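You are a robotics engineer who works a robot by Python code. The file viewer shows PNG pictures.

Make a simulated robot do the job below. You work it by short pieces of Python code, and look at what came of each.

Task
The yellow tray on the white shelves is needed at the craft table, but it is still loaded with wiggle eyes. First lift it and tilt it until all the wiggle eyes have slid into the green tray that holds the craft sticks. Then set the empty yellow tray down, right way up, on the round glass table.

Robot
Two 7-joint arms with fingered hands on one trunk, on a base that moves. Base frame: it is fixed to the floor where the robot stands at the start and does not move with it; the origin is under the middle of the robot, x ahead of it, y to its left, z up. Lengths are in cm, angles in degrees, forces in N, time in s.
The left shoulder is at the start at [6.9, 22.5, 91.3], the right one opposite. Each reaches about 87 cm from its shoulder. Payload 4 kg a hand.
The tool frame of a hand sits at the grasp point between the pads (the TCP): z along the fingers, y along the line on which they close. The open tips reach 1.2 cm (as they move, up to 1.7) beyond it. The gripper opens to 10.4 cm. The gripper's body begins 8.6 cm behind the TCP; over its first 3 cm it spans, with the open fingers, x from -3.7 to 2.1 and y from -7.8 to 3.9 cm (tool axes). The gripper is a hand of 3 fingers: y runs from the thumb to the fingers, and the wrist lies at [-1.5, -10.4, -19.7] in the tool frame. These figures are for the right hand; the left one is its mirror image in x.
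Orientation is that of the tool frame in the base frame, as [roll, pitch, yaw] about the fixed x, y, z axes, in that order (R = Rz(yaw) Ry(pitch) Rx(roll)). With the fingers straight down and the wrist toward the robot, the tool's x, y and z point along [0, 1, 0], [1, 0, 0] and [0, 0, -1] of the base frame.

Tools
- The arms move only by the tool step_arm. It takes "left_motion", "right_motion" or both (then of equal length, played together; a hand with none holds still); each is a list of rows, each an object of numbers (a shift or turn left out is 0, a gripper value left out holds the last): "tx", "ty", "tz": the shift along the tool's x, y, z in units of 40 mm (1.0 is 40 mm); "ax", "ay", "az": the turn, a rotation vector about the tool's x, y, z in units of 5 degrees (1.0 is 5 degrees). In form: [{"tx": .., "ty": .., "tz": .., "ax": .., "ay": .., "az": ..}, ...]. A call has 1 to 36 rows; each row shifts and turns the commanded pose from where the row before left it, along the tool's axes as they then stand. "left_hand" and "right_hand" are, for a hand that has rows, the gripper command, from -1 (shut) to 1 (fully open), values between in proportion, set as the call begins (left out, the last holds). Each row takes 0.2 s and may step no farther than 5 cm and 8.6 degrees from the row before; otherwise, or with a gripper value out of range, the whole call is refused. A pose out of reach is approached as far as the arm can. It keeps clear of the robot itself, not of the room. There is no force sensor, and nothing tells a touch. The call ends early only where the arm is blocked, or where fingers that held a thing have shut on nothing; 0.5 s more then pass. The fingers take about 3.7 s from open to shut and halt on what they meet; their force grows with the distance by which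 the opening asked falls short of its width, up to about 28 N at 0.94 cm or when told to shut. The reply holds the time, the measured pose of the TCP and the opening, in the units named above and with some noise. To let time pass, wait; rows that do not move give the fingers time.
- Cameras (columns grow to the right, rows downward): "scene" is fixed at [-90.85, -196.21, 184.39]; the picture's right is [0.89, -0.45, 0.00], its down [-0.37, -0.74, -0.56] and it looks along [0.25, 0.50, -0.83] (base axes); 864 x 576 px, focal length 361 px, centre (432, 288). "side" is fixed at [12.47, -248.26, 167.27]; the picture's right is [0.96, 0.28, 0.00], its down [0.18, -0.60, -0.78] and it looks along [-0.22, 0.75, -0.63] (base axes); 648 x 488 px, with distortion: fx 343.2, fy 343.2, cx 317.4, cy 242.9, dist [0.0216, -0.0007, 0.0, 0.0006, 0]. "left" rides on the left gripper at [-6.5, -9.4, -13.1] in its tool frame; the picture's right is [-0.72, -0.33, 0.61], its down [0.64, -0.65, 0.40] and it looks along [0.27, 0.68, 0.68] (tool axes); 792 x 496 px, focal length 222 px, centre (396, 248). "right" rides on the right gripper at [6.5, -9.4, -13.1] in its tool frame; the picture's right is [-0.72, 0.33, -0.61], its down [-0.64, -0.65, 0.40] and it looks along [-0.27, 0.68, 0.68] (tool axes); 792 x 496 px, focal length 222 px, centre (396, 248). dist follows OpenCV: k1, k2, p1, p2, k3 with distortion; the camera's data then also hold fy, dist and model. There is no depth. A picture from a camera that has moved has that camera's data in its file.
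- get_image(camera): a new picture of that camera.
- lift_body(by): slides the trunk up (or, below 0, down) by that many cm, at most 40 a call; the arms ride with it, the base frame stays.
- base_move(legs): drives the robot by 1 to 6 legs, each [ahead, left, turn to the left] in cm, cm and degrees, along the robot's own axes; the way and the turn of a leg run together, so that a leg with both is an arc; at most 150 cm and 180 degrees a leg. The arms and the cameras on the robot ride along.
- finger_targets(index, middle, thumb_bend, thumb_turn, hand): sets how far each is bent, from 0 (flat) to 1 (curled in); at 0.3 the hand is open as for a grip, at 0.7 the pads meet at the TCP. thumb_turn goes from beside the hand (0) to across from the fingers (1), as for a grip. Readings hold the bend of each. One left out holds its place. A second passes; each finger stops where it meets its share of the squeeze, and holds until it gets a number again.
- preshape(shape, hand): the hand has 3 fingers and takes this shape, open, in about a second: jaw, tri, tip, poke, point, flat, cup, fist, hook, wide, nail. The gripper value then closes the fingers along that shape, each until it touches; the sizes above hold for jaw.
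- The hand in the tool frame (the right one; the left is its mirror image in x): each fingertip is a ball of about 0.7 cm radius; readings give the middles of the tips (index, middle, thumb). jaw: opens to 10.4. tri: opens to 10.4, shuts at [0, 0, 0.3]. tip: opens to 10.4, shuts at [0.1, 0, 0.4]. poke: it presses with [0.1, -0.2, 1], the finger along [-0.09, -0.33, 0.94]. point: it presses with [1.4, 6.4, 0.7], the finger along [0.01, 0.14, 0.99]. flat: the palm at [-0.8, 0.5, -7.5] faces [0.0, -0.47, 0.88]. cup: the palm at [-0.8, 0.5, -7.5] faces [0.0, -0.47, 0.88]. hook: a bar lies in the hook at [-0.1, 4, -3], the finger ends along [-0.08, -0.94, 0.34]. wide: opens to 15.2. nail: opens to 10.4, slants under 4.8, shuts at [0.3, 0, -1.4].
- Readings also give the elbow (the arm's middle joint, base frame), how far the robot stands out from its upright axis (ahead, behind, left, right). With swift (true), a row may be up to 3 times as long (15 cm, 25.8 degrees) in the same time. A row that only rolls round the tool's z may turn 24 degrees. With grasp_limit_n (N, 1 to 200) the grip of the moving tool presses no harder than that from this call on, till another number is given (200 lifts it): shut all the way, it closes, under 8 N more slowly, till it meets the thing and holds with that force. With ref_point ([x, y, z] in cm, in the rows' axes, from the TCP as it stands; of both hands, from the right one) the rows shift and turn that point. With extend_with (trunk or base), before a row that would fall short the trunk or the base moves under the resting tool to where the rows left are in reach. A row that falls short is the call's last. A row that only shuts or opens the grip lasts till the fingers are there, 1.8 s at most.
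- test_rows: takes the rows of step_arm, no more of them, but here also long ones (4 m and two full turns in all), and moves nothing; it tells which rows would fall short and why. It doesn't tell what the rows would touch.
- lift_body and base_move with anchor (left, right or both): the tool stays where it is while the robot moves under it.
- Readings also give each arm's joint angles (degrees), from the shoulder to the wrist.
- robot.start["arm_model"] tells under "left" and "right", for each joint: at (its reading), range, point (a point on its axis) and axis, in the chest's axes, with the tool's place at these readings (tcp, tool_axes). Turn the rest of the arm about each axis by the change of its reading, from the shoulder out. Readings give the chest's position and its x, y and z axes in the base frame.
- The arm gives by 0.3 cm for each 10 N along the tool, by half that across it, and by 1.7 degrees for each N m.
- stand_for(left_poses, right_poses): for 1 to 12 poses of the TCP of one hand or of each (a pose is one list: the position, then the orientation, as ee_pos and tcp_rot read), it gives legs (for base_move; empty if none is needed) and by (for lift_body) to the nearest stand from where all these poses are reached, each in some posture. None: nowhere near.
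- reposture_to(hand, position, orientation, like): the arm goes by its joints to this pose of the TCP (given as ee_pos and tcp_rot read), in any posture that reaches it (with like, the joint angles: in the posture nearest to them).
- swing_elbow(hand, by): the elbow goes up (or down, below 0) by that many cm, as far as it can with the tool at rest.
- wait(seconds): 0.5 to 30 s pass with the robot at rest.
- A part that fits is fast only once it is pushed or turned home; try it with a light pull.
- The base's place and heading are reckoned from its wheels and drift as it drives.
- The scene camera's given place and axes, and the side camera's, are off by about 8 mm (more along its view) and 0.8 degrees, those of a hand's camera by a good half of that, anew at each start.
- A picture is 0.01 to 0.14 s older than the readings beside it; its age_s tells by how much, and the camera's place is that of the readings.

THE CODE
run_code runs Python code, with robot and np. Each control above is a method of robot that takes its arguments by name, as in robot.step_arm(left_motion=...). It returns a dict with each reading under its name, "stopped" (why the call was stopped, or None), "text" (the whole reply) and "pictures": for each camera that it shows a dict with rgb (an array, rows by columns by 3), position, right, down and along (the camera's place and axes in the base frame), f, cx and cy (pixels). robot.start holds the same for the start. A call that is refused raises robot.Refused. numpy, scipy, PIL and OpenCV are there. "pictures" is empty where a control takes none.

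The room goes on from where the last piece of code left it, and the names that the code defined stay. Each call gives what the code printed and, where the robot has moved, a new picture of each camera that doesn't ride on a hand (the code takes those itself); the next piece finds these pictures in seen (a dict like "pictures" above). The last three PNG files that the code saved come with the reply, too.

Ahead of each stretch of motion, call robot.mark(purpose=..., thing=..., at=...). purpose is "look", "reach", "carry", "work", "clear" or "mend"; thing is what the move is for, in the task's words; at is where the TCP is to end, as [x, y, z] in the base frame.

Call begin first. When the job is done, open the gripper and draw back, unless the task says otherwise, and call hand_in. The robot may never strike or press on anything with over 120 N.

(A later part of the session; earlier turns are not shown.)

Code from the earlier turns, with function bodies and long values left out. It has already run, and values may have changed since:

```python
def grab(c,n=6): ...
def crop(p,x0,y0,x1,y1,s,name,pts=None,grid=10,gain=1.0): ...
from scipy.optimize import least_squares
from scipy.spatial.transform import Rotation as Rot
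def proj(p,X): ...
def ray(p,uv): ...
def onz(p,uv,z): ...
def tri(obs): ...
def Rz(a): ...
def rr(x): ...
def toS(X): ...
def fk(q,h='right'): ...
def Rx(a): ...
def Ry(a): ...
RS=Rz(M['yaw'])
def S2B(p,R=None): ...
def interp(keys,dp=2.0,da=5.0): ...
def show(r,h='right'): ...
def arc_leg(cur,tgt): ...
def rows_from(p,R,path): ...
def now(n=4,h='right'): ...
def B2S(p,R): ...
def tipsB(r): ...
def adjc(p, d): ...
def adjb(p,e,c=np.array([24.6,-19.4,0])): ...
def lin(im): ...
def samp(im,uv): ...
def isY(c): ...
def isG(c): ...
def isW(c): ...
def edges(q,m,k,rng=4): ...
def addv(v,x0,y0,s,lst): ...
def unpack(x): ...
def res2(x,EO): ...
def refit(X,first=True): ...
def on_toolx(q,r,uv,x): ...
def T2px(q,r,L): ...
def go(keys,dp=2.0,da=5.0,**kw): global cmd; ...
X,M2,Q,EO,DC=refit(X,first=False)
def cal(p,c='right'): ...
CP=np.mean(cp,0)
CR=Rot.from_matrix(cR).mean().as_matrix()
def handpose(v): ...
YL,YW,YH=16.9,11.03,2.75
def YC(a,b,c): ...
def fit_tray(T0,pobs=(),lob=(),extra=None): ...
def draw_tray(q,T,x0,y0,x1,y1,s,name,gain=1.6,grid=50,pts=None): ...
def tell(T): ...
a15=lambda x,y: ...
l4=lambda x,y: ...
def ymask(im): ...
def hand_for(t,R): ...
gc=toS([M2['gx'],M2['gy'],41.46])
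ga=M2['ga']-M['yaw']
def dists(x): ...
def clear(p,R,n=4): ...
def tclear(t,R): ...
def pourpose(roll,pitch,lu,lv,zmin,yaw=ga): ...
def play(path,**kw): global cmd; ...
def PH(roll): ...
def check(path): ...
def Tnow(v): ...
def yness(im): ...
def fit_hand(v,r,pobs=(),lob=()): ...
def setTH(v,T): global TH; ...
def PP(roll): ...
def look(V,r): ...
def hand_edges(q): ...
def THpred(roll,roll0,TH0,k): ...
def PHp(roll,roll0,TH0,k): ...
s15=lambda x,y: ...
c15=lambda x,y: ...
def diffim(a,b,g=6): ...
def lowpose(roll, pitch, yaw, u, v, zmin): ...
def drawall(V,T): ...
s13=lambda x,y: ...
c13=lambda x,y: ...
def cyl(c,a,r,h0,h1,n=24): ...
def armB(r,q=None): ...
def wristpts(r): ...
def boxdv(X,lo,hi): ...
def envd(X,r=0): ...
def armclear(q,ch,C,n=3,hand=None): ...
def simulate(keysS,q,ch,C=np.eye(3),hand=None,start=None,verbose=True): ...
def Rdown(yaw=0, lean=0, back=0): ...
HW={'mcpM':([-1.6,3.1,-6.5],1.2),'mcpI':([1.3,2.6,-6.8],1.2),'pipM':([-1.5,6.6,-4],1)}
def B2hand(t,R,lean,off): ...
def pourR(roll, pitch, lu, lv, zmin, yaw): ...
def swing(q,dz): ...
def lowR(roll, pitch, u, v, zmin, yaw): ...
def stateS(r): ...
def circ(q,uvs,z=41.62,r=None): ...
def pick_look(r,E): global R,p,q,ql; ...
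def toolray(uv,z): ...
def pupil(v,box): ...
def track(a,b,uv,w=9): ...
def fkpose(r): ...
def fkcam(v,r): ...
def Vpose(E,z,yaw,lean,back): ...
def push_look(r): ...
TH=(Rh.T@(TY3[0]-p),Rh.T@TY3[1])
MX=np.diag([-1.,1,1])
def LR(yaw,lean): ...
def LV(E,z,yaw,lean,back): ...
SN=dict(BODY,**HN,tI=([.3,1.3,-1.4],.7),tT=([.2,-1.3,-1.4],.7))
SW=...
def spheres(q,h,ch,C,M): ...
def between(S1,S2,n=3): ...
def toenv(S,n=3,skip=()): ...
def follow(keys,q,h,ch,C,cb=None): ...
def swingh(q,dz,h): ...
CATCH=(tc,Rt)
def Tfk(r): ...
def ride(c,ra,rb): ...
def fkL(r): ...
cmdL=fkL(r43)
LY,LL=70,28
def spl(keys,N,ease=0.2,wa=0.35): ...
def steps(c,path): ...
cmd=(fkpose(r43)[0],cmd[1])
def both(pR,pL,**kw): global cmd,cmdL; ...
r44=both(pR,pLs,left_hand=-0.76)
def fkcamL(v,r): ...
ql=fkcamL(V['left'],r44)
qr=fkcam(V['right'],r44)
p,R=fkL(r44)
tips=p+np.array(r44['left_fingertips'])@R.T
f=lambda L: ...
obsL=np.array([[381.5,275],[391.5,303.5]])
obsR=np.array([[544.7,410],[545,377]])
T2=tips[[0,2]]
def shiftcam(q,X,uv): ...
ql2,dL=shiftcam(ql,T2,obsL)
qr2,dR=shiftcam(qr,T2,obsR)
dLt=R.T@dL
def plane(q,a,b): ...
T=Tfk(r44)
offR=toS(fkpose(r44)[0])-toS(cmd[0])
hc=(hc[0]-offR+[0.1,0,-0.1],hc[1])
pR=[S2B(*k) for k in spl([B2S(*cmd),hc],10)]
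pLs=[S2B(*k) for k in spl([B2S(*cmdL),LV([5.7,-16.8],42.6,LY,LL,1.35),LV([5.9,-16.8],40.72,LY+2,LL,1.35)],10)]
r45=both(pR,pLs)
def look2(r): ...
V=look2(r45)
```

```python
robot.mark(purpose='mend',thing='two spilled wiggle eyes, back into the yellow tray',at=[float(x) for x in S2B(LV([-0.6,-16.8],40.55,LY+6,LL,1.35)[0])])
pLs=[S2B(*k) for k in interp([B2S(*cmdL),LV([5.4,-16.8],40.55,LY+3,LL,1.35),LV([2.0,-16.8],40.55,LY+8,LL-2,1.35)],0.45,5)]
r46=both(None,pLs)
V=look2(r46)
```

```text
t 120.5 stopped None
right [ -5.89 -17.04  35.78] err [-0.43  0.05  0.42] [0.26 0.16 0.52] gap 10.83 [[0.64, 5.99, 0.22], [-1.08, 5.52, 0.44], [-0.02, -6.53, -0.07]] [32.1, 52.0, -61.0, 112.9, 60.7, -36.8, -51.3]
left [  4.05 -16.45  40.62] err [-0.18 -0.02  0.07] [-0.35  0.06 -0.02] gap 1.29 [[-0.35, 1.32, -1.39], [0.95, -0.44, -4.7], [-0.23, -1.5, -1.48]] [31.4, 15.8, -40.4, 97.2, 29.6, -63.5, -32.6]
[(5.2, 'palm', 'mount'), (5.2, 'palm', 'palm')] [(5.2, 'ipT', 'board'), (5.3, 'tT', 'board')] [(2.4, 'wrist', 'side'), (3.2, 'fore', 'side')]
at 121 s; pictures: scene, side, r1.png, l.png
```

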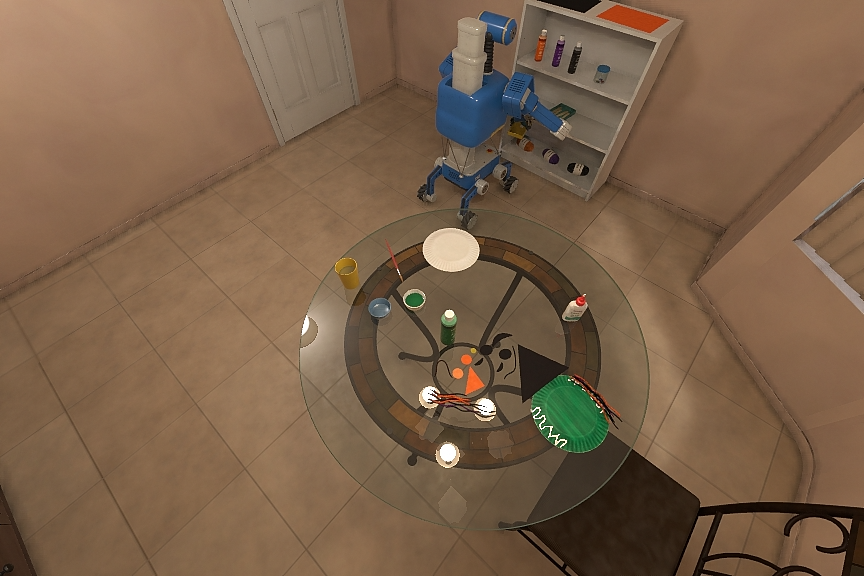

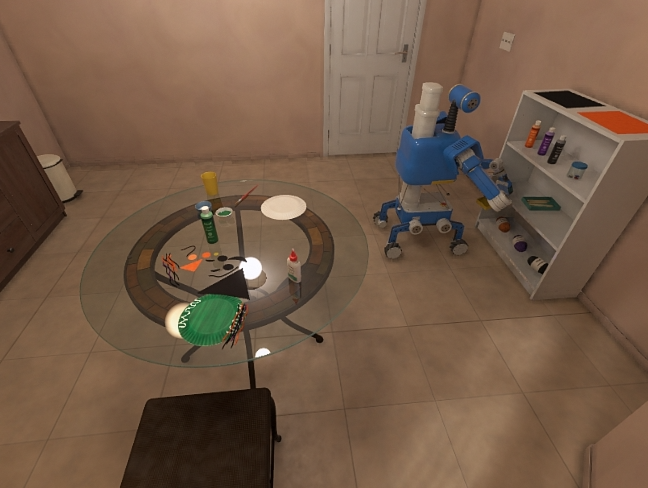

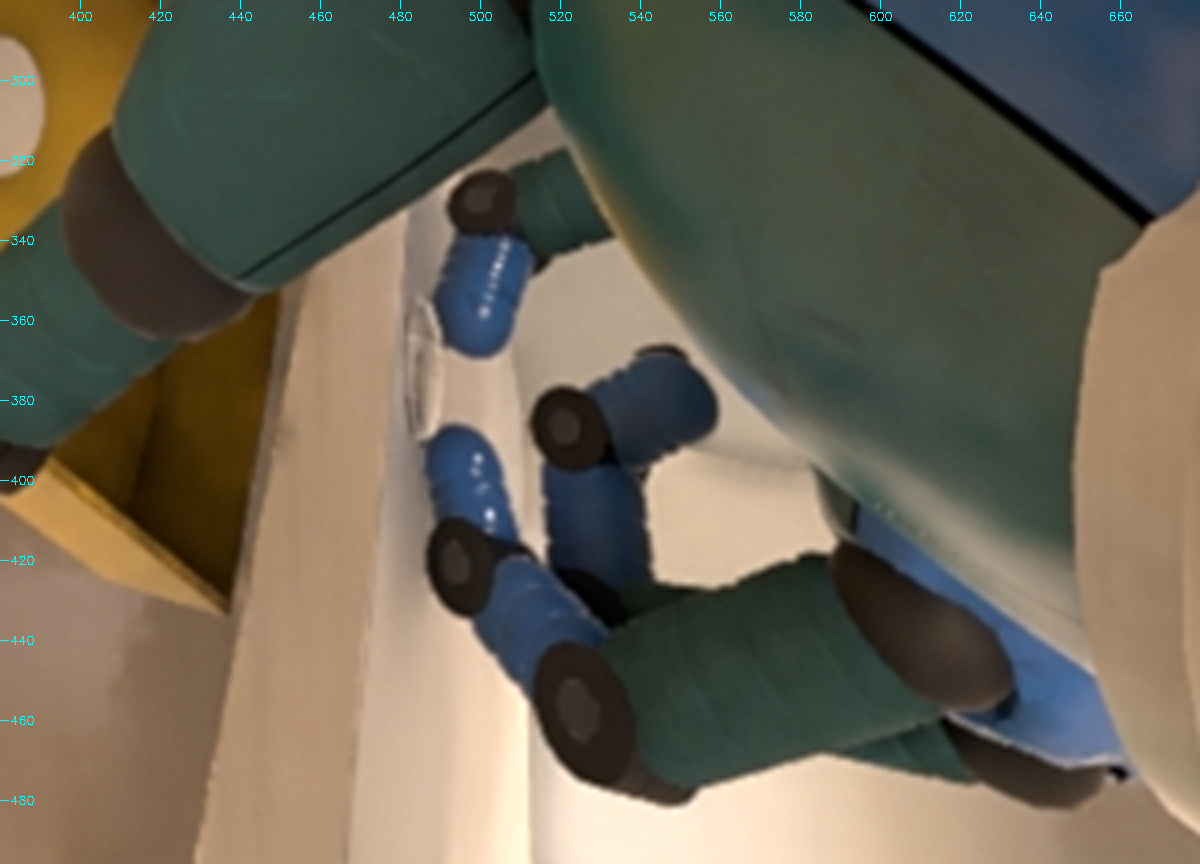

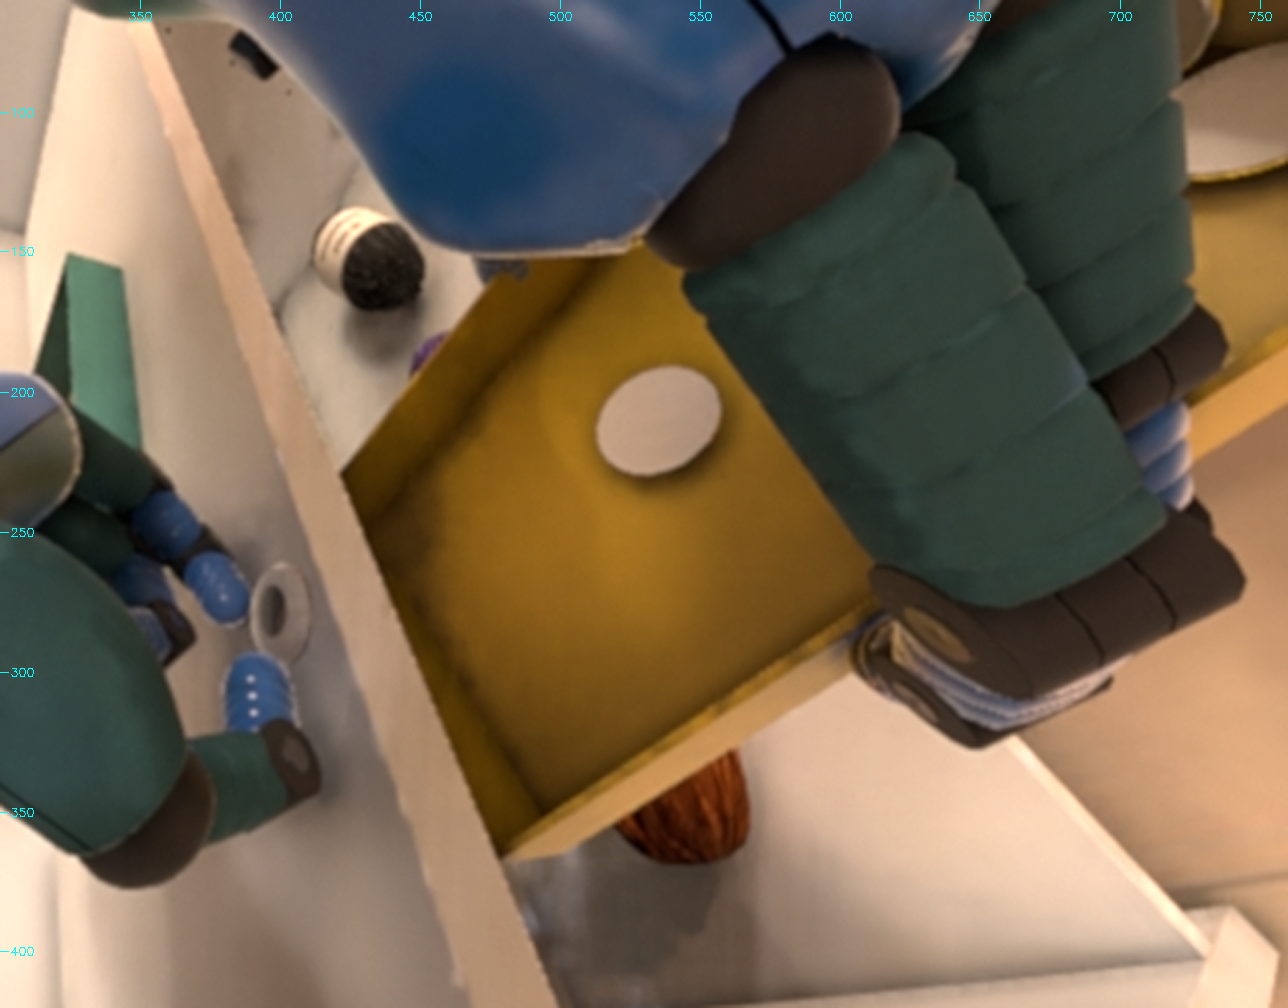

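```python
pLs=[S2B(*k) for k in interp([B2S(*cmdL),LV([-0.5,-16.8],40.55,LY+12,LL-4,1.35)],0.45,5)]
r47=both(None,pLs)
V=look2(r47); draw_tray(fkcam(V['right'],r47),Tfk(r47),200,120,500,460,3.2,'r0.png',gain=1.6)
```

```text
t 122.1 stopped None
right [ -5.97 -17.09  35.78] err [-0.51  0.01  0.42] [0.17 0.23 0.53] gap 10.81 [[0.61, 6.14, 0.08], [-1.12, 5.59, 0.51], [0.15, -6.5, -0.09]] [32.0, 51.9, -61.1, 112.8, 60.6, -36.8, -51.3]
left [  1.67 -16.62  40.77] err [-0.03 -0.03  0.22] [ 0.25 -0.03  0.02] gap 1.23 [[-0.31, 1.41, -1.31], [0.95, -0.44, -4.7], [-0.23, -1.5, -1.48]] [30.0, 16.8, -40.7, 100.4, 33.0, -65.6, -35.3]
[(3.6, 'knI', 'mount'), (3.6, 'knI', 'palm')] [(5.3, 'ipT', 'board'), (5.4, 'tT', 'board')] [(3.0, 'wrist', 'side'), (4.1, 'fore', 'side')]
at 122 s; pictures: scene, side, r1.png, l.png, r0.png
```

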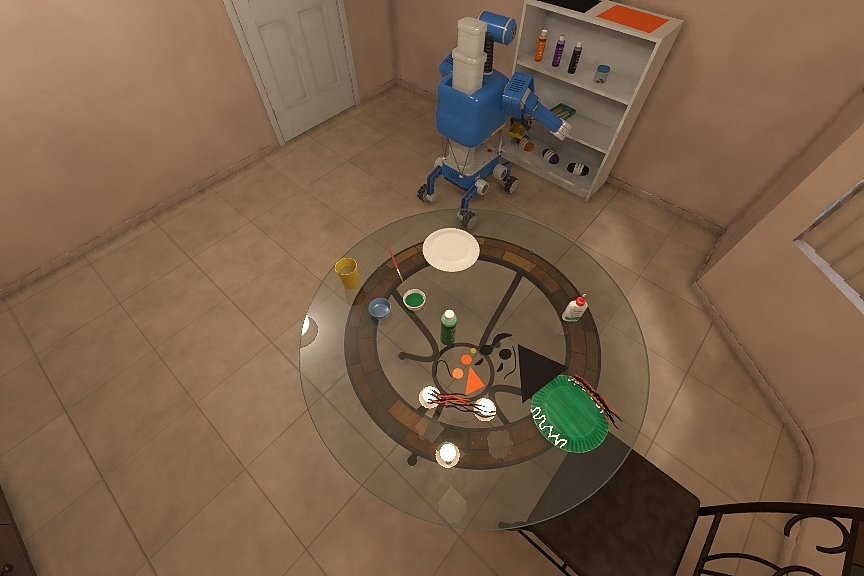

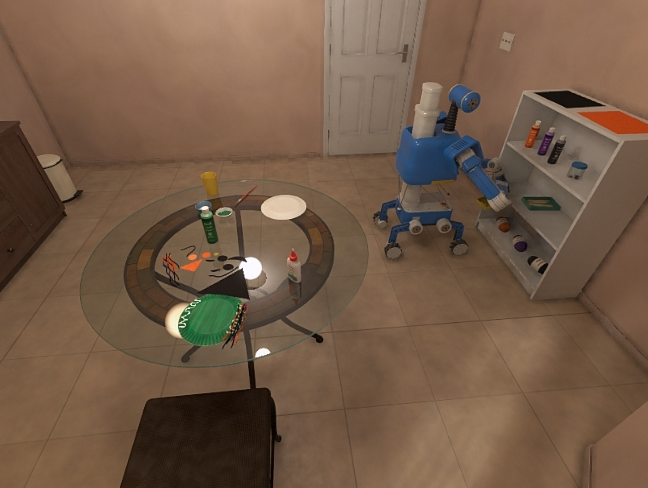

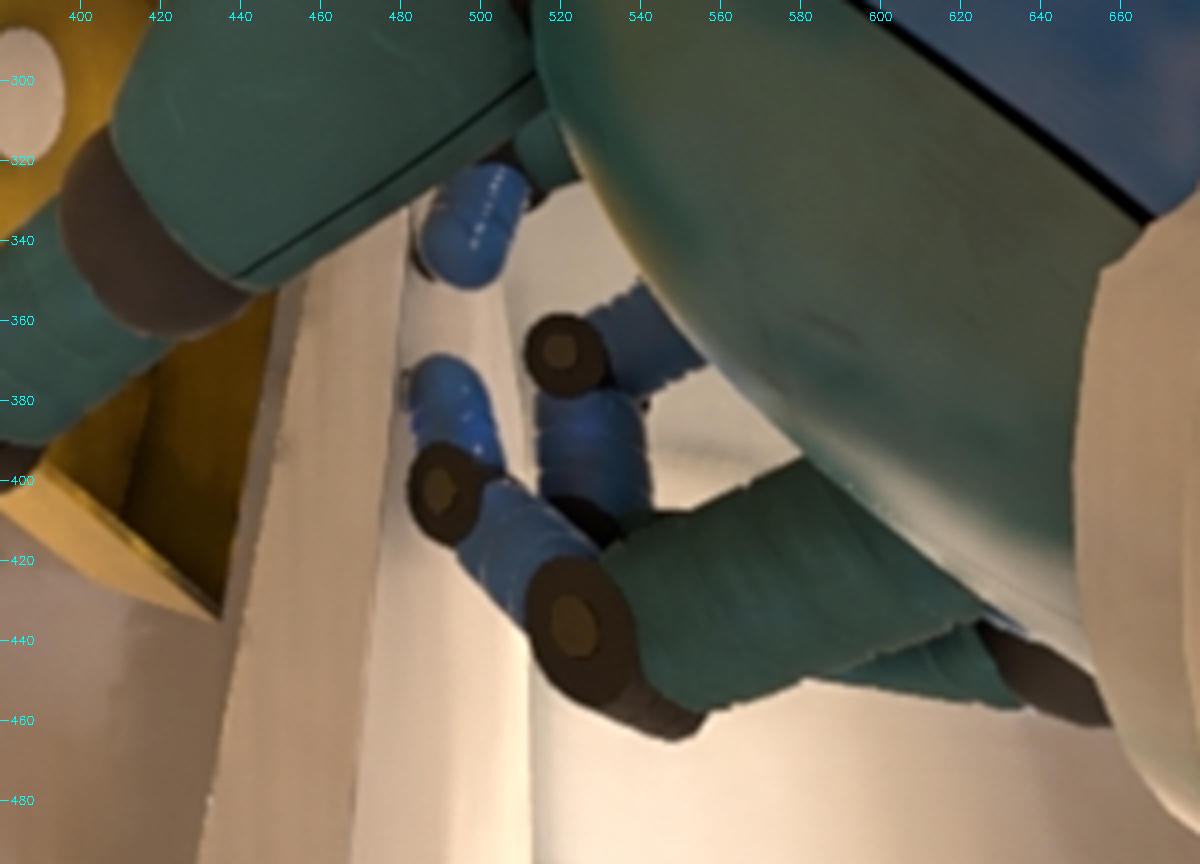

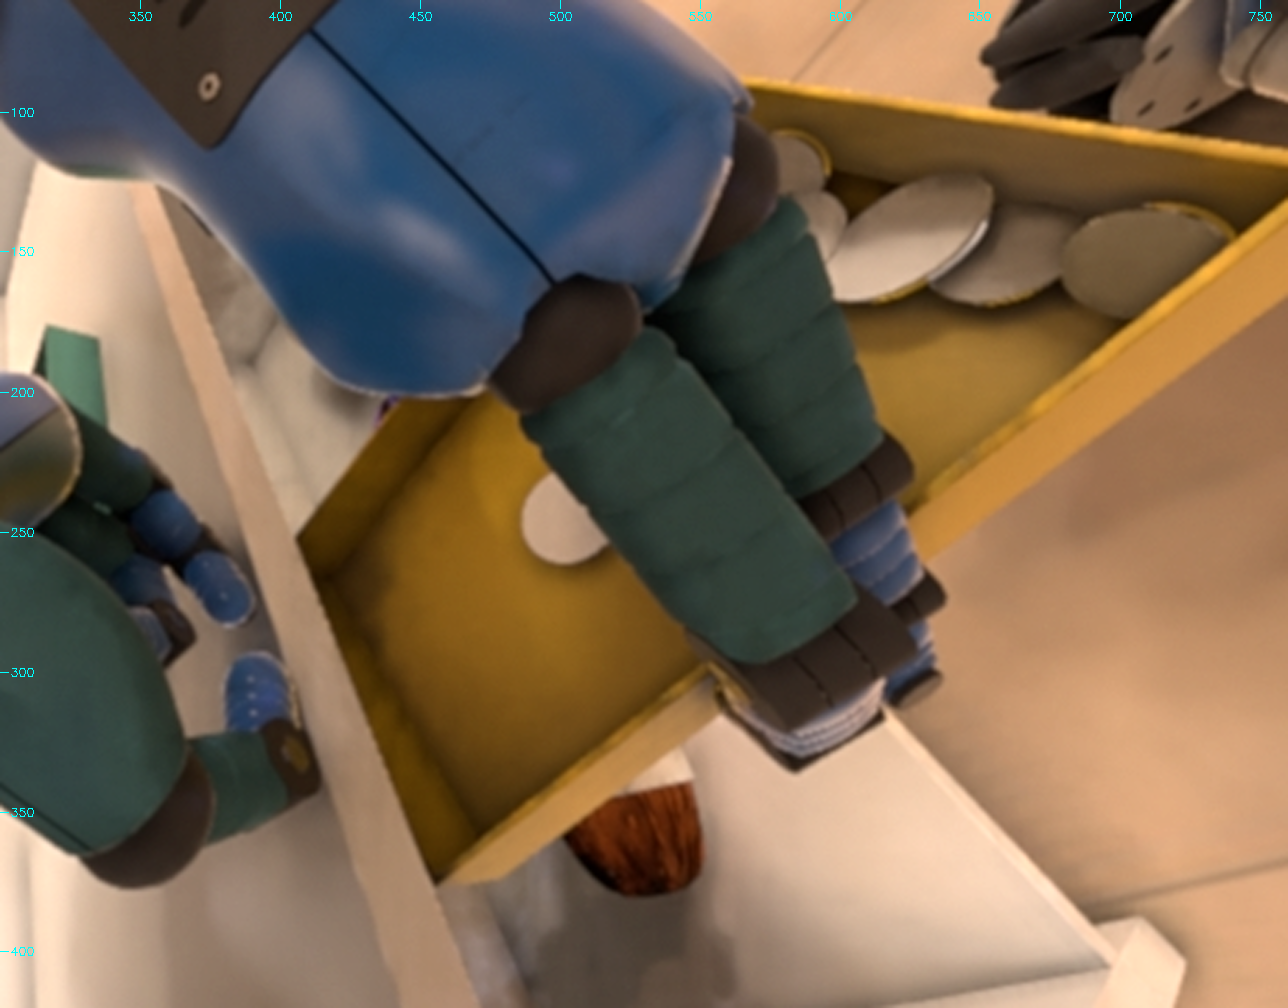

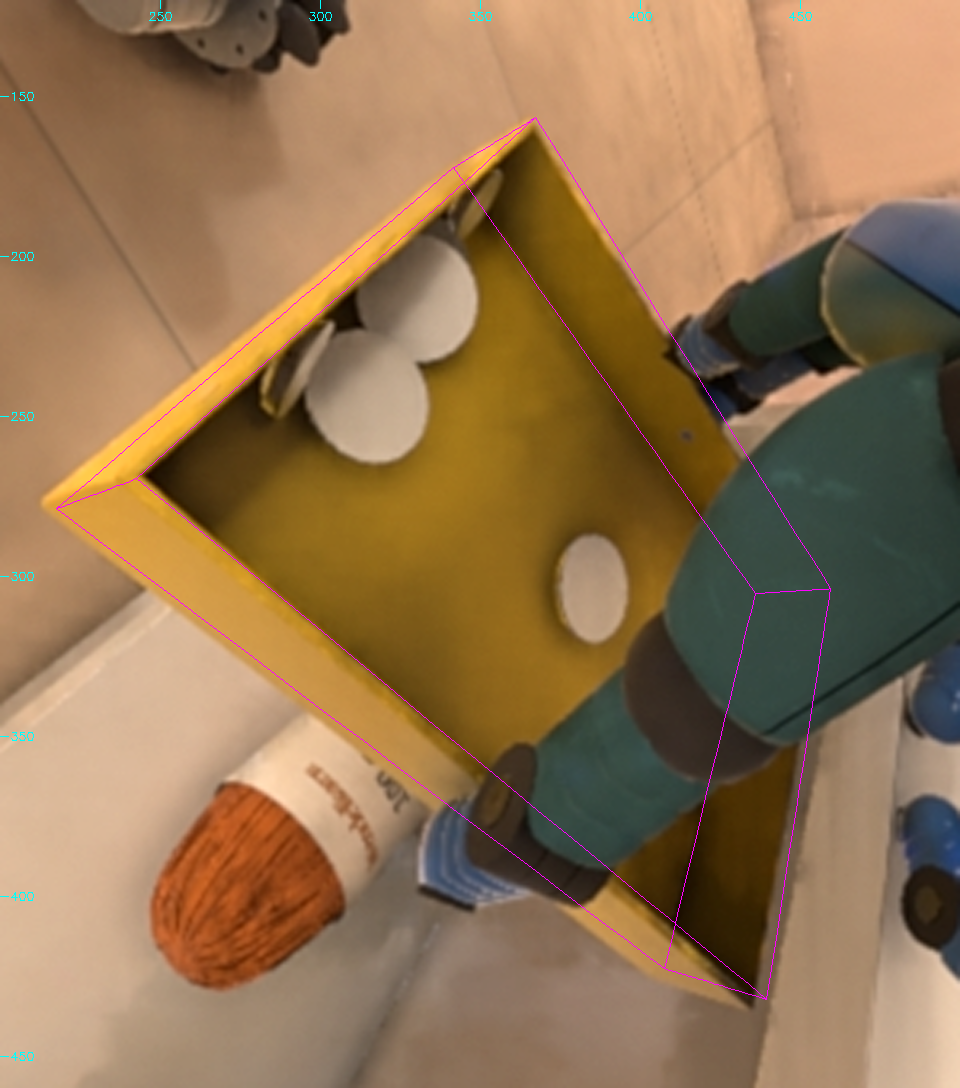

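```python
qr=fkcam(V['right'],r47); f=lambda x,y:np.array([200+x/3.2,120+y/3.2])
pobs=[(qr,f(533,119),YC(1,1,1)),(qr,f(116,470),YC(-1,1,1)),(qr,f(40,501),YC(-1,1,0)),(qr,f(756,1012),YC(-1,-1,1))]
lob=[(qr,f(742,460),YC(1,1,1),YC(1,-1,1)),(qr,f(432,808),YC(-1,1,0),YC(-1,-1,0))]
T=fit_tray(Tfk(r47),pobs,lob); p,Rh=fkpose(r47); TH1=(Rh.T@(T[0]-p),Rh.T@T[1])
print(TH[0],TH1[0],np.degrees(Rot.from_matrix(TH[1].T@TH1[1]).as_rotvec()))
print([(T[1].T@(p+Rh@t-T[0])).round(2) for t in np.array(r47['right_fingertips'])],r47['right_bend'])
q,ch,C=stateS(r47); qL=np.array(r47['left_joint angles'])
# exact clearance between the yellow box and the green rim, and the sticks
GR=np.vstack([np.linspace(a,b,40) for a,b in [((-9.5,-6.43),(9.5,-6.43)),((9.5,-6.43),(9.5,6.43)),((9.5,6.43),(-9.5,6.43)),((-9.5,6.43),(-9.5,-6.43))]])
GR=np.vstack([GR,GR*[.968,.953]]); GRIM=gc+np.c_[GR,np.full(len(GR),2.73)]@Rz(ga).T
def gclear(t,R): return round(float(boxdv((GRIM-t)@R,[-YW/2,-YL/2,0],[YW/2,YL/2,YH]).min()),1)
print(gc)
pre=[(np.array([-12.5,-20.5,34.3]),Rz(95)@Rx(-9)),(np.array([-14,-26,42]),Rz(55)@Rx(-6)),(np.array([-6,-28,46.5]),Rz(12)@Ry(-6)@Rx(-2))]
PK2=[(0,-10,-2,-1.5,45.2,-7),(12,-14,-2,-1.5,44.3,-7),(25,-17,-2,-1.2,43.4,-7),(45,-17,-2,-0.8,43.3,-7),(65,-12,-2,0,43.3,-7),(85,-3,-2,0.5,43.3,-7),(100,4,-2,1,43.4,-7),(112,11,-2,1.5,43.6,-7),(125,19,-2,2,44,-7),(138,27,-2,2,44.8,-7)]
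keys=pre+[pourR(*k) for k in PK2]
F=follow([hand_for(*k) for k in keys],q,'right',ch,C)
for k,f_ in zip(keys,F):
    print(k[0],np.round(f_[-1][0]),round(f_[-1][1],3),min(armclear(x[0],ch,C,2,HW) for x in f_),gclear(*k),tclear(*k)['board'],'elb',(ch+C@fk(f_[-1][0])[2][3]).round())
```

```text
res [-0.21 -0.01  0.15  0.01 -0.09  0.01 -0.15  0.14  0.25  0.13]
[ 0.32 -0.4   1.41] [ 0.43 -0.57  1.46] [-0.06 -0.24 -0.99]
[array([6.71, 0.61, 1.26]), array([ 6.16, -1.17,  1.35]), array([-5.93,  0.16,  1.57])] [0.29, 0.33, 0.38, 0.96]
[ 17.15 -33.87  41.46]
[-12.5 -20.5  34.3] [ 19.  58. -57. 126.  45. -38. -38.] 0.0 [(8.1, 'pipM', 'board'), (8.5, 'mcpM', 'board')] 14.0 4.4 elb [-35. -59.  60.]
[-14 -26  42] [  2.  51. -36. 143.  18. -70.   0.] 0.067 [(10.1, 'pipM', 'board'), (13.5, 'mcpM', 'board')] 12.4 4.2 elb [-42. -57.  56.]
[ -6.  -28.   46.5] [ 11.  28. -30. 136.  -4. -98.  22.] 0.0 [(9.0, 'pipM', 'board'), (12.4, 'mcpM', 'board')] 7.0 5.6 elb [-36. -47.  49.]
[ 16.48 -26.79  46.16] [ 39.  15. -25.  86. -11. -85.  33.] 0.0 [(1.5, 'wrist', 'ceil'), (3.0, 'wr2', 'ceil')] 1.0 3.7 elb [-22. -38.  55.]
[ 16.28 -26.37  47.34] [ 34.  16. -20.  94.  -5. -79.  35.] 0.0 [(1.1, 'wrist', 'ceil'), (2.3, 'wr2', 'ceil')] 1.5 2.8 elb [-24. -39.  53.]
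[ 15.78 -26.03  48.43] [ 28.  17. -14. 100.   4. -70.  34.] 0.0 [(1.1, 'wrist', 'ceil'), (2.2, 'wr2', 'ceil')] 1.8 1.9 elb [-27. -41.  52.]
[ 14.86 -26.42  50.63] [ 23.  20.  -5. 102.  27. -61.  30.] 0.0 [(1.7, 'wrist', 'ceil'), (2.4, 'wr2', 'ceil')] 2.1 1.8 elb [-29. -43.  51.]
[ 14.56 -27.44  51.94] [ 22.  21.   3.  94.  53. -57.  22.] 0.0 [(3.4, 'cam', 'ceil'), (3.8, 'wrist', 'ceil')] 1.8 1.8 elb [-30. -44.  51.]
[ 15.22 -29.63  51.99] [ 24.  20.  11.  80.  75. -60.  15.] 0.0 [(3.6, 'cam', 'ceil'), (4.9, 'wrist', 'ceil')] 1.6 1.8 elb [-29. -44.  51.]
[ 16.04 -31.48  52.56] [ 27.  18.  17.  69.  86. -63.  15.] 0.0 [(4.6, 'pipM', 'back'), (5.7, 'pipM', 'green')] 1.7 1.9 elb [-27. -43.  52.]
[ 16.95 -32.96  53.35] [ 29.  17.  20.  62.  91. -64.  19.] 0.0 [(4.1, 'pipM', 'back'), (4.5, 'pipM', 'green')] 2.1 2.1 elb [-27. -42.  52.]
[ 17.84 -34.55  53.83] [ 28.  15.  23.  59.  95. -63.  27.] 0.0 [(3.1, 'pipM', 'green'), (3.4, 'mcpM', 'green')] 2.3 2.5 elb [-27. -41.  52.]
[ 18.33 -36.47  54.16] [ 26.  12.  26.  62.  97. -58.  37.] 0.0 [(1.9, 'pipM', 'green'), (2.3, 'wrist', 'board')] 3.3 3.3 elb [-28. -40.  51.]
at 122 s; pictures: none, as the robot has not moved
```

```python
TH=TH1
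cmd=(fkpose(r47)[0],cmd[1])
pre=[(np.array([-11.5,-20,34.2]),Rz(96)@Rx(-9)),(np.array([-13.3,-29,39]),Rz(62)@Rx(-7)),(np.array([-10.5,-31,45]),Rz(25)@Ry(-3)@Rx(-4)),(np.array([2,-27.5,46.8]),Rz(-3)@Ry(-9)@Rx(-1))]
N=32
pR=spl([B2S(*cmd)]+[hand_for(*k) for k in pre],N)
park=(np.array([-11,8,47.]),LR(22,8))
pLs=spl([B2S(*cmdL),LV([-0.8,-16.3],43,LY+6,LL-3,1.35),LV([-5.5,-11],46,LY-8,22,1.35),LV([-10.5,-2],47,38,14,1.35),park],17,ease=.15); pLs+=[pLs[-1]]*(N-17)
FR=follow(pR,q,'right',ch,C); FL=follow(pLs,qL,'left',ch,C)
for i in list(range(0,16,2))+list(range(16,N,3)):
    a=spheres(FR[i][-1][0],'right',ch,C,SW); b=spheres(FL[i][-1][0],'left',ch,C,SN); p,R=pR[i]
    print(i,between(b,a,1),toenv(a,1),[x for x in toenv(b,30) if x[2]!='board'][:1],tclear(p+R@TH[0],R@TH[1])['board'],FR[i][-1][0][3].round(),FL[i][-1][0][3].round())
pR=[S2B(*k) for k in pR]; pLs=[S2B(*k) for k in pLs]
print(steps(cmd,pR),steps(cmdL,pLs))
print(robot.test_rows(right_motion=rows_from(*cmd,pR),left_motion=rows_from(*cmdL,pLs))['text'])
```

```text
0 [(4.1, 'knI', 'mount')] [(5.8, 'ipT', 'board')] [(3.3, 'wrist', 'side')] 1.2 114.0 101.0
2 [(5.9, 'knI', 'mount')] [(7.7, 'tT', 'board')] [(4.9, 'wrist', 'side')] 1.4 118.0 108.0
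4 [(8.8, 'knI', 'mount')] [(10.4, 'tT', 'board')] [(5.4, 'mount', 'side')] 2.9 123.0 118.0
6 [(10.3, 'knI', 'knM')] [(11.2, 'tM', 'board')] [(6.6, 'mount', 'side')] 4.0 126.0 125.0
8 [(11.6, 'pipI', 'pipM')] [(10.6, 'tM', 'board')] [(6.1, 'pipM', 'side')] 4.2 130.0 131.0
10 [(14.7, 'pipI', 'pipM')] [(9.7, 'tM', 'board')] [(5.2, 'pipM', 'side')] 3.7 134.0 136.0
12 [(19.5, 'pipI', 'pipM')] [(8.9, 'tM', 'board')] [(5.9, 'knM', 'side')] 3.3 138.0 140.0
14 [(24.3, 'knI', 'pipI')] [(8.1, 'tM', 'board')] [(6.6, 'pipI', 'side')] 3.2 141.0 142.0
16 [(27.5, 'knI', 'pipI')] [(6.9, 'tM', 'board')] [(7.8, 'pipI', 'side')] 3.1 143.0 143.0
19 [(25.0, 'cam', 'cam')] [(5.6, 'tM', 'board')] [(7.8, 'pipI', 'side')] 4.4 143.0 143.0
22 [(21.6, 'cam', 'cam')] [(5.6, 'tI', 'board')] [(7.8, 'pipI', 'side')] 5.1 142.0 143.0
25 [(19.1, 'cam', 'cam')] [(5.9, 'tI', 'board')] [(7.8, 'pipI', 'side')] 5.1 134.0 143.0
28 [(18.5, 'cam', 'cam')] [(4.3, 'tI', 'green')] [(7.8, 'pipI', 'side')] 5.0 125.0 143.0
31 [(17.2, 'knI', 'cam')] [(4.0, 'tI', 'green')] [(7.8, 'pipI', 'side')] 4.7 120.0 143.0
(np.float64(1.78085228190994), np.float64(5.271823825257538)) (np.float64(2.4361409153523486), np.float64(4.599932332013808))
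every row is in reach
left fingertips at the last pose, as now bent (base frame): [[60.4, 9.5, 48.2], [58.6, 10.3, 51.7], [57.6, 9.6, 48.4]]
right fingertips at the last pose, as now bent (base frame): [[90.1, -15.8, 48.6], [90.2, -17.6, 48.7], [78.4, -20.2, 47.1]]
at 122 s; pictures: scene, side
```

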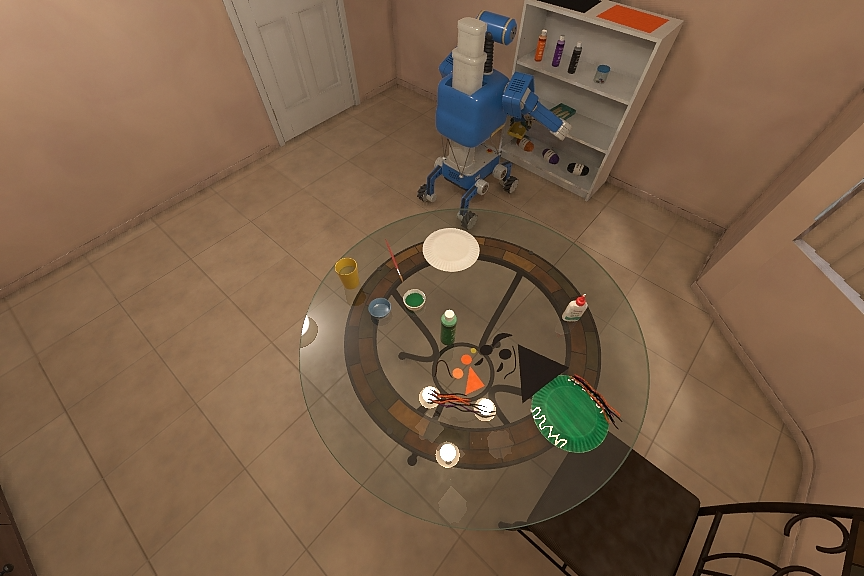

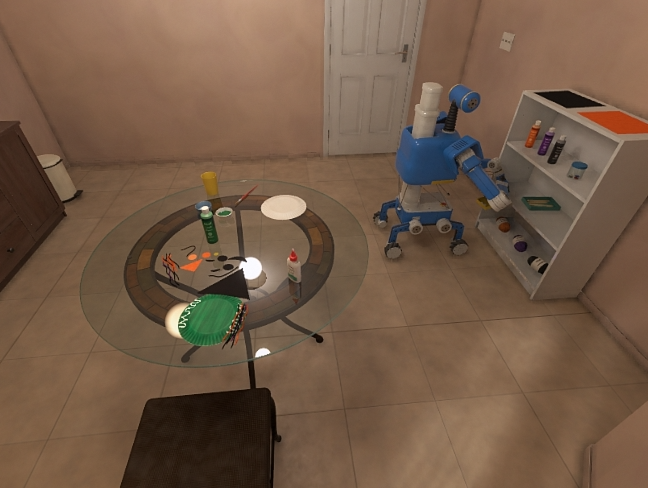

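```python
pre=[(np.array([-11.3,-20,34.2]),Rz(96)@Rx(-7)),(np.array([-12.8,-28,39]),Rz(62)@Ry(2)),(np.array([-9,-29.5,44.6]),Rz(27)@Ry(1)),(np.array([2,-27.5,46.8]),Rz(-3)@Ry(-9))]
pR=spl([B2S(*cmd)]+[hand_for(*k) for k in pre],N)
park=(np.array([-9.5,6,45.5]),LR(22,7))
pLs=spl([B2S(*cmdL),LV([-0.8,-16.3],43,LY+6,LL-3,1.35),LV([-5.5,-11],45,LY-8,22,1.35),LV([-9.5,-2],45.5,38,13,1.35),park],17,ease=.15); pLs+=[pLs[-1]]*(N-17)
FR=follow(pR,q,'right',ch,C); FL=follow(pLs,qL,'left',ch,C); w=[]
for i in range(N):
    a=spheres(FR[i][-1][0],'right',ch,C,SW); b=spheres(FL[i][-1][0],'left',ch,C,SN); p,R=pR[i]
    w.append((between(b,a,1)[0][0],toenv(a,1)[0][0],[x for x in toenv(b,30) if x[2]!='board'][0][0],tclear(p+R@TH[0],R@TH[1])['board'] if i>3 else 9,144-FR[i][-1][0][3],144-FL[i][-1][0][3]))
w=np.min(w,0); print(w)
pR=[S2B(*k) for k in pR]; pLs=[S2B(*k) for k in pLs]
if w.min()>2:
    robot.mark(purpose='carry',thing='yellow tray with the wiggle eyes, to the green tray',at=[float(x) for x in S2B(hand_for(*pourR(*PK2[0]))[0])])
    r48=both(pR,pLs)
    V={c:grab(c,6) for c in ['left','right']}
    qr=fkcam(V['right'],r48); GC=np.array([S2B(gc+Rz(ga)@[a*9.5,b*6.43,2.73]) for a in (1,-1) for b in (1,-1)])
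    draw_tray(qr,Tfk(r48),200,100,560,460,3,'r0.png',gain=1.6,pts=proj(qr,GC))
    crop(V['left'],0,0,792,496,1.6,'l.png',gain=1.6,grid=50,pts=proj(cal(V['left'],'left'),GC))
```

```text
[4.   3.9  3.3  1.8  4.   5.11]
at 122 s; pictures: none, as the robot has not moved
```

```python
robot.mark(purpose='carry',thing='yellow tray with the wiggle eyes, to the green tray',at=[float(x) for x in S2B(hand_for(*pourR(*PK2[0]))[0])])
r48=both(pR,pLs)
V={c:grab(c,6) for c in ['left','right']}
qr=fkcam(V['right'],r48); GC=np.array([S2B(gc+Rz(ga)@[a*9.5,b*6.43,2.73]) for a in (1,-1) for b in (1,-1)])
def camL(v,r): q_=fkcamL(v,r); return dict(q_,position=q_['position']+fkL(r)[1]@dLt)
draw_tray(qr,Tfk(r48),200,100,560,460,3,'r0.png',gain=1.6,pts=proj(qr,GC))
ql=camL(V['left'],r48); draw_tray(ql,Tfk(r48),300,0,660,260,3.5,'l.png',gain=1.6,pts=proj(ql,GC))
```

```text
t 129.6 stopped None
right [  2.51 -27.52  48.27] err [ 0.18 -0.02 -0.12] [0.33 0.29 0.9 ] gap 10.97 [[0.59, 5.75, 0.21], [-1.12, 5.59, 0.51], [0.15, -6.5, -0.09]] [28.8, 33.5, -37.6, 120.3, 0.9, -99.0, 43.7]
left [-9.61  6.03 45.63] err [-0.11  0.03  0.13] [-0.14  0.2   0.03] gap 1.35 [[-0.23, 1.45, -1.36], [0.95, -0.44, -4.7], [-0.23, -1.5, -1.48]] [-0.5, 22.8, -14.9, 139.1, 15.0, -93.5, 6.1]
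[(16.4, 'knI', 'cam'), (16.5, 'mcpI', 'cam')] [(3.9, 'tI', 'green'), (4.2, 'tM', 'green')] [(5.6, 'pipI', 'side'), (7.0, 'knI', 'side')]
at 130 s; pictures: scene, side, r0.png, l.png
```

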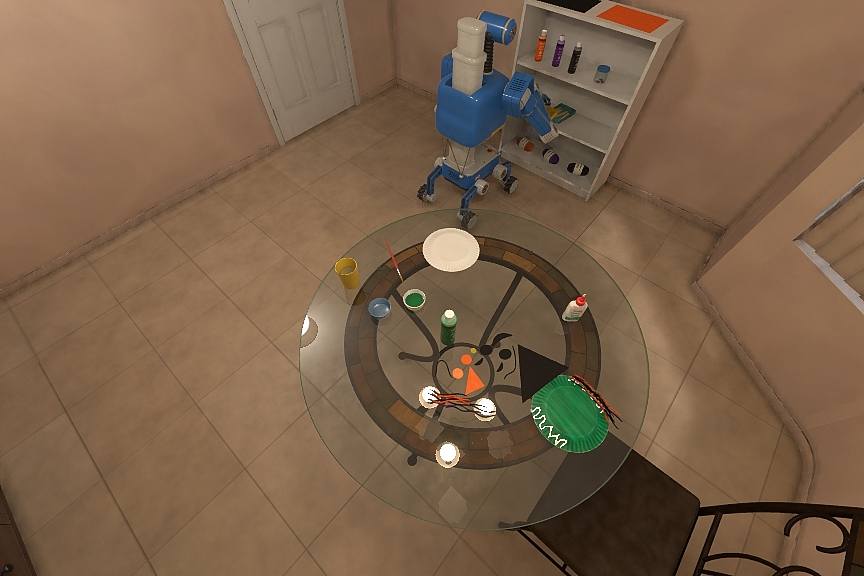

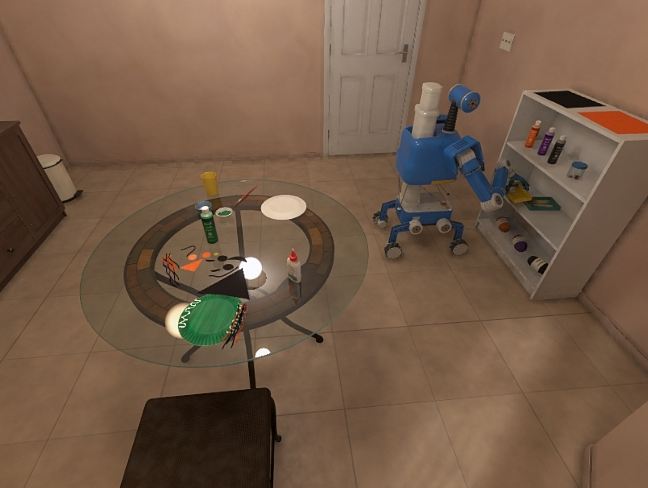

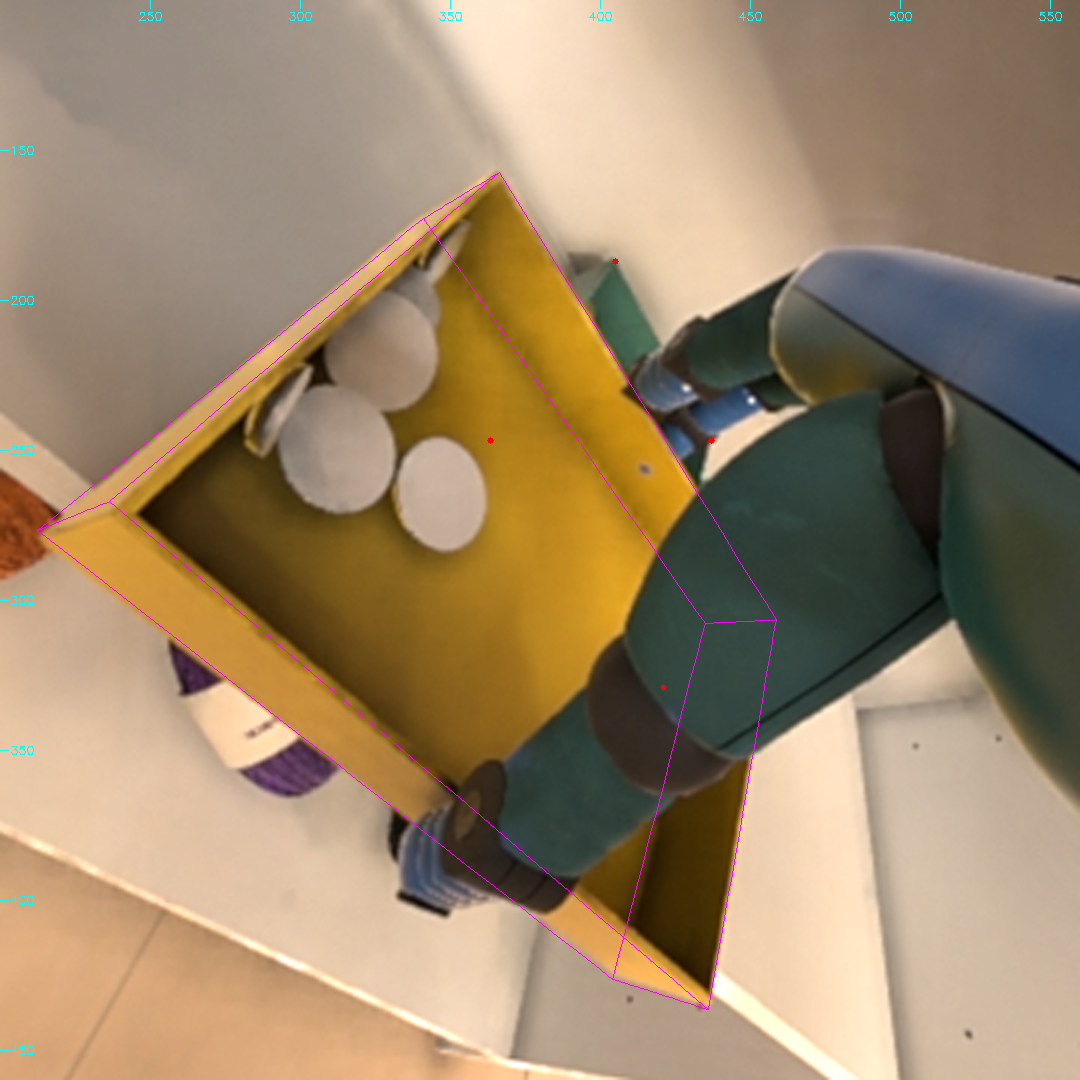

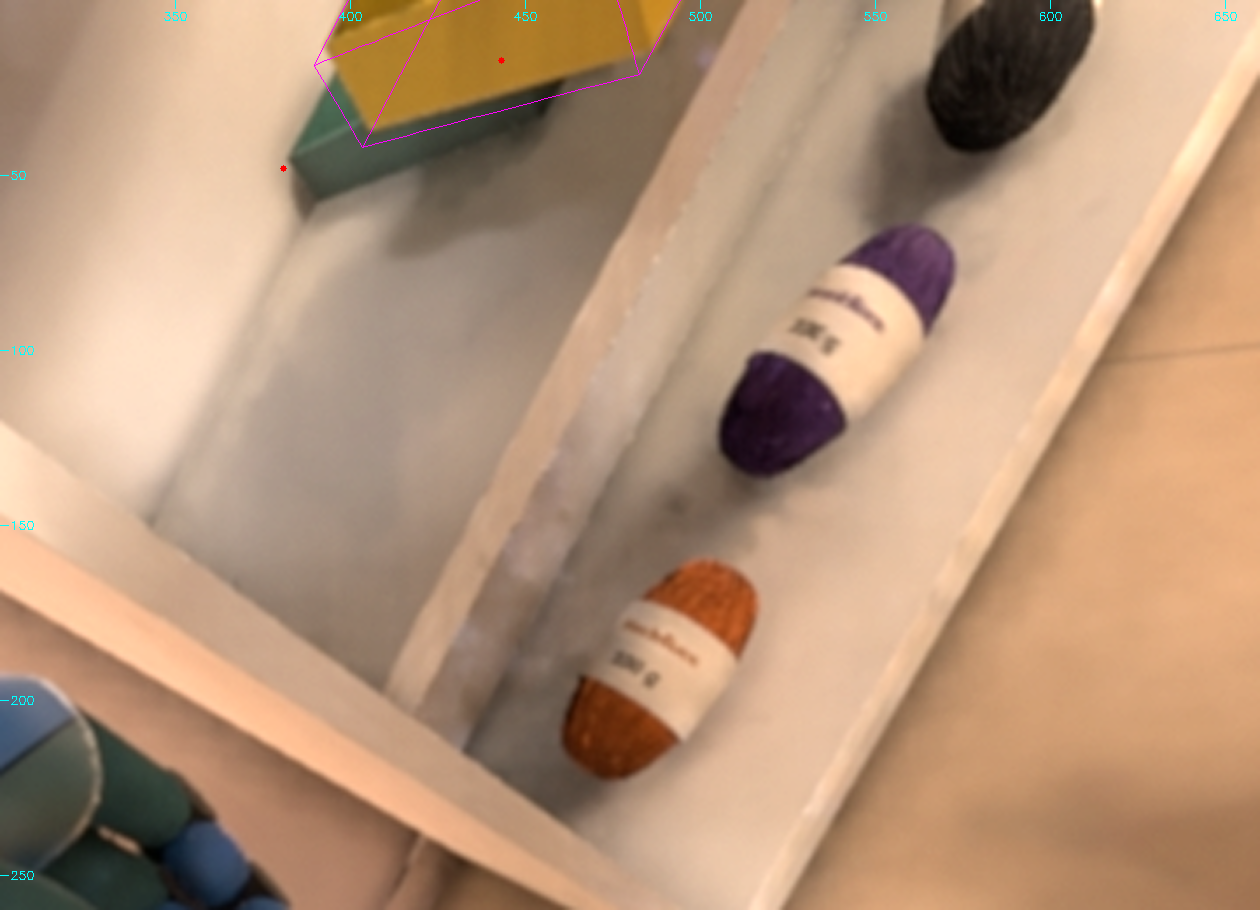

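```python
q,ch,C=stateS(r48)
cmd=fkpose(r48)
PK2=[(2,-13,-2.6,-1.5,45.2,-7),(13,-18,-2.4,-1.5,44.0,-7),(26,-21,-2.2,-1.2,43.3,-7),(45,-19,-2,-0.8,43.3,-7),(65,-12,-1.6,0,43.3,-7),(85,-3,-1.2,0.5,43.3,-7),(100,4,-1,1,43.4,-7),(112,11,-1,1.5,43.5,-7),(125,19,-1.2,2,43.8,-7),(138,27,-1.5,2,44.8,-7)]
def chk(path,q,every=2):
    F=follow(path,q,'right',ch,C)
    for i,((p,R),f_) in enumerate(zip(path,F)):
        if i%every==0 or i==len(path)-1:
            T=(p+R@TH[0],R@TH[1]); print(i,Rot.from_matrix(T[1]).as_euler('xyz',degrees=True).round(),np.round(f_[-1][0]),armclear(f_[-1][0],ch,C,2,HW),gclear(*T),tclear(*T)['board'])
    return F[-1][-1][0]
pR=spl([B2S(*cmd)]+[hand_for(*pourR(*k)) for k in PK2[:4]],34,ease=.15,wa=.5)
chk(pR,q); print(steps(B2S(*cmd),pR))
```

```text
0 [ 0. -9. -2.] [ 29.  33. -38. 119.   1. -99.  44.] [(6.6, 'wrist', 'ceil'), (7.2, 'mount', 'ceil')] 3.2 4.7
2 [ 0. -9. -3.] [ 32.  32. -38. 115.   1. -97.  44.] [(4.9, 'wrist', 'ceil'), (5.9, 'mount', 'ceil')] 2.9 4.3
4 [  0. -10.  -4.] [ 35.  30. -37. 108.   0. -94.  44.] [(2.7, 'wrist', 'ceil'), (4.6, 'wr2', 'ceil')] 2.4 4.2
6 [  0. -11.  -6.] [ 38.  28. -37. 101.   0. -91.  44.] [(1.6, 'wrist', 'ceil'), (3.4, 'wr2', 'ceil')] 1.9 4.1
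8 [  1. -12.  -6.] [ 40.  27. -37.  96.  -0. -89.  44.] [(1.3, 'wrist', 'ceil'), (3.0, 'wr2', 'ceil')] 1.3 4.0
10 [  1. -12.  -7.] [ 42.  26. -37.  92.  -0. -86.  45.] [(1.4, 'wrist', 'ceil'), (3.1, 'wr2', 'ceil')] 1.3 3.9
12 [  2. -13.  -7.] [ 42.  26. -37.  91.  -0. -85.  45.] [(1.5, 'wrist', 'ceil'), (3.2, 'wr2', 'ceil')] 1.3 3.7
14 [  4. -14.  -7.] [ 41.  26. -36.  92.  -0. -83.  46.] [(1.6, 'wrist', 'ceil'), (3.2, 'wr2', 'ceil')] 1.2 3.4
16 [  9. -16.  -7.] [ 38.  28. -34.  96.   1. -79.  48.] [(1.7, 'wrist', 'ceil'), (3.3, 'wr2', 'ceil')] 1.3 2.9
18 [ 14. -18.  -7.] [ 35.  29. -32.  98.   2. -75.  49.] [(1.8, 'wrist', 'ceil'), (3.4, 'wr2', 'ceil')] 1.3 2.4
20 [ 19. -20.  -7.] [ 33.  30. -30. 100.   4. -71.  50.] [(1.9, 'wrist', 'ceil'), (3.5, 'wr2', 'ceil')] 1.5 2.1
22 [ 23. -21.  -7.] [ 31.  31. -28. 102.   7. -66.  50.] [(2.1, 'wrist', 'ceil'), (3.7, 'wr2', 'ceil')] 1.6 1.9
24 [ 28. -21.  -7.] [ 29.  32. -26. 103.  10. -63.  50.] [(2.3, 'wrist', 'ceil'), (3.8, 'wr2', 'ceil')] 1.8 1.7
26 [ 33. -21.  -7.] [ 28.  33. -24. 104.  14. -59.  50.] [(2.5, 'wrist', 'ceil'), (3.8, 'wr2', 'ceil')] 2.0 1.7
28 [ 38. -21.  -7.] [ 26.  35. -22. 104.  19. -55.  49.] [(2.6, 'wrist', 'ceil'), (3.8, 'wr2', 'ceil')] 2.2 1.7
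30 [ 42. -20.  -7.] [ 26.  36. -20. 103.  25. -52.  48.] [(2.7, 'wrist', 'ceil'), (3.7, 'wr2', 'ceil')] 2.2 1.7
32 [ 44. -19.  -7.] [ 25.  37. -20. 103.  29. -50.  47.] [(2.8, 'wrist', 'ceil'), (3.6, 'wr2', 'ceil')] 2.2 1.8
33 [ 45. -19.  -7.] [ 25.  37. -19. 103.  30. -50.  47.] [(2.8, 'wrist', 'ceil'), (3.6, 'wr2', 'ceil')] 2.2 1.8
(np.float64(1.7371535236973545), np.float64(2.991516239807299))
at 130 s; pictures: none, as the robot has not moved
```

```python
PK2[0]=(2,-15,-2.8,-1.5,45.0,-7); PK2[1]=(13,-19,-2.4,-1.5,44.0,-7)
pR=[S2B(*k) for k in spl([B2S(*cmd)]+[hand_for(*pourR(*k)) for k in PK2[:4]],34,ease=.15,wa=.5)]
robot.mark(purpose='work',thing='tilt the yellow tray over the green tray',at=[float(x) for x in S2B(hand_for(*pourR(*PK2[8]))[0])])
r49=both(pR,None)
def look3(r):
    V={c:grab(c,6) for c in ['left','right','side']}
    qr=fkcam(V['right'],r); draw_tray(qr,Tfk(r),200,130,600,496,2.8,'r0.png',gain=1.6,pts=proj(qr,GC))
    crop(V['left'],340,0,540,100,5,'l.png',gain=1.6,grid=20)
    crop(V['side'],480,150,590,240,8,'s.png',gain=1.6,grid=20)
    return V
V=look3(r49)
```

```text
t 136.8 stopped None
right [ 14.62 -27.6   51.97] err [-0.16 -0.13  0.01] [ 0.16 -0.05 -0.16] gap 10.97 [[0.59, 5.75, 0.21], [-1.12, 5.59, 0.51], [-0.03, -6.49, -0.14]] [25.1, 37.3, -19.5, 102.8, 30.1, -49.7, 47.2]
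left [-9.73  6.05 45.67] err [-0.23  0.05  0.17] [-0.17  0.21  0.09] gap 1.35 [[-0.23, 1.45, -1.36], [0.95, -0.44, -4.7], [-0.23, -1.5, -1.48]] [-0.5, 22.8, -14.9, 139.2, 15.0, -93.6, 6.2]
[(28.9, 'knI', 'cam'), (29.0, 'mcpI', 'cam')] [(2.1, 'wrist', 'ceil'), (4.7, 'cam', 'ceil')] [(5.7, 'pipI', 'side'), (7.2, 'knI', 'side')]
at 137 s; pictures: scene, side, r0.png, l.png, s.png
```

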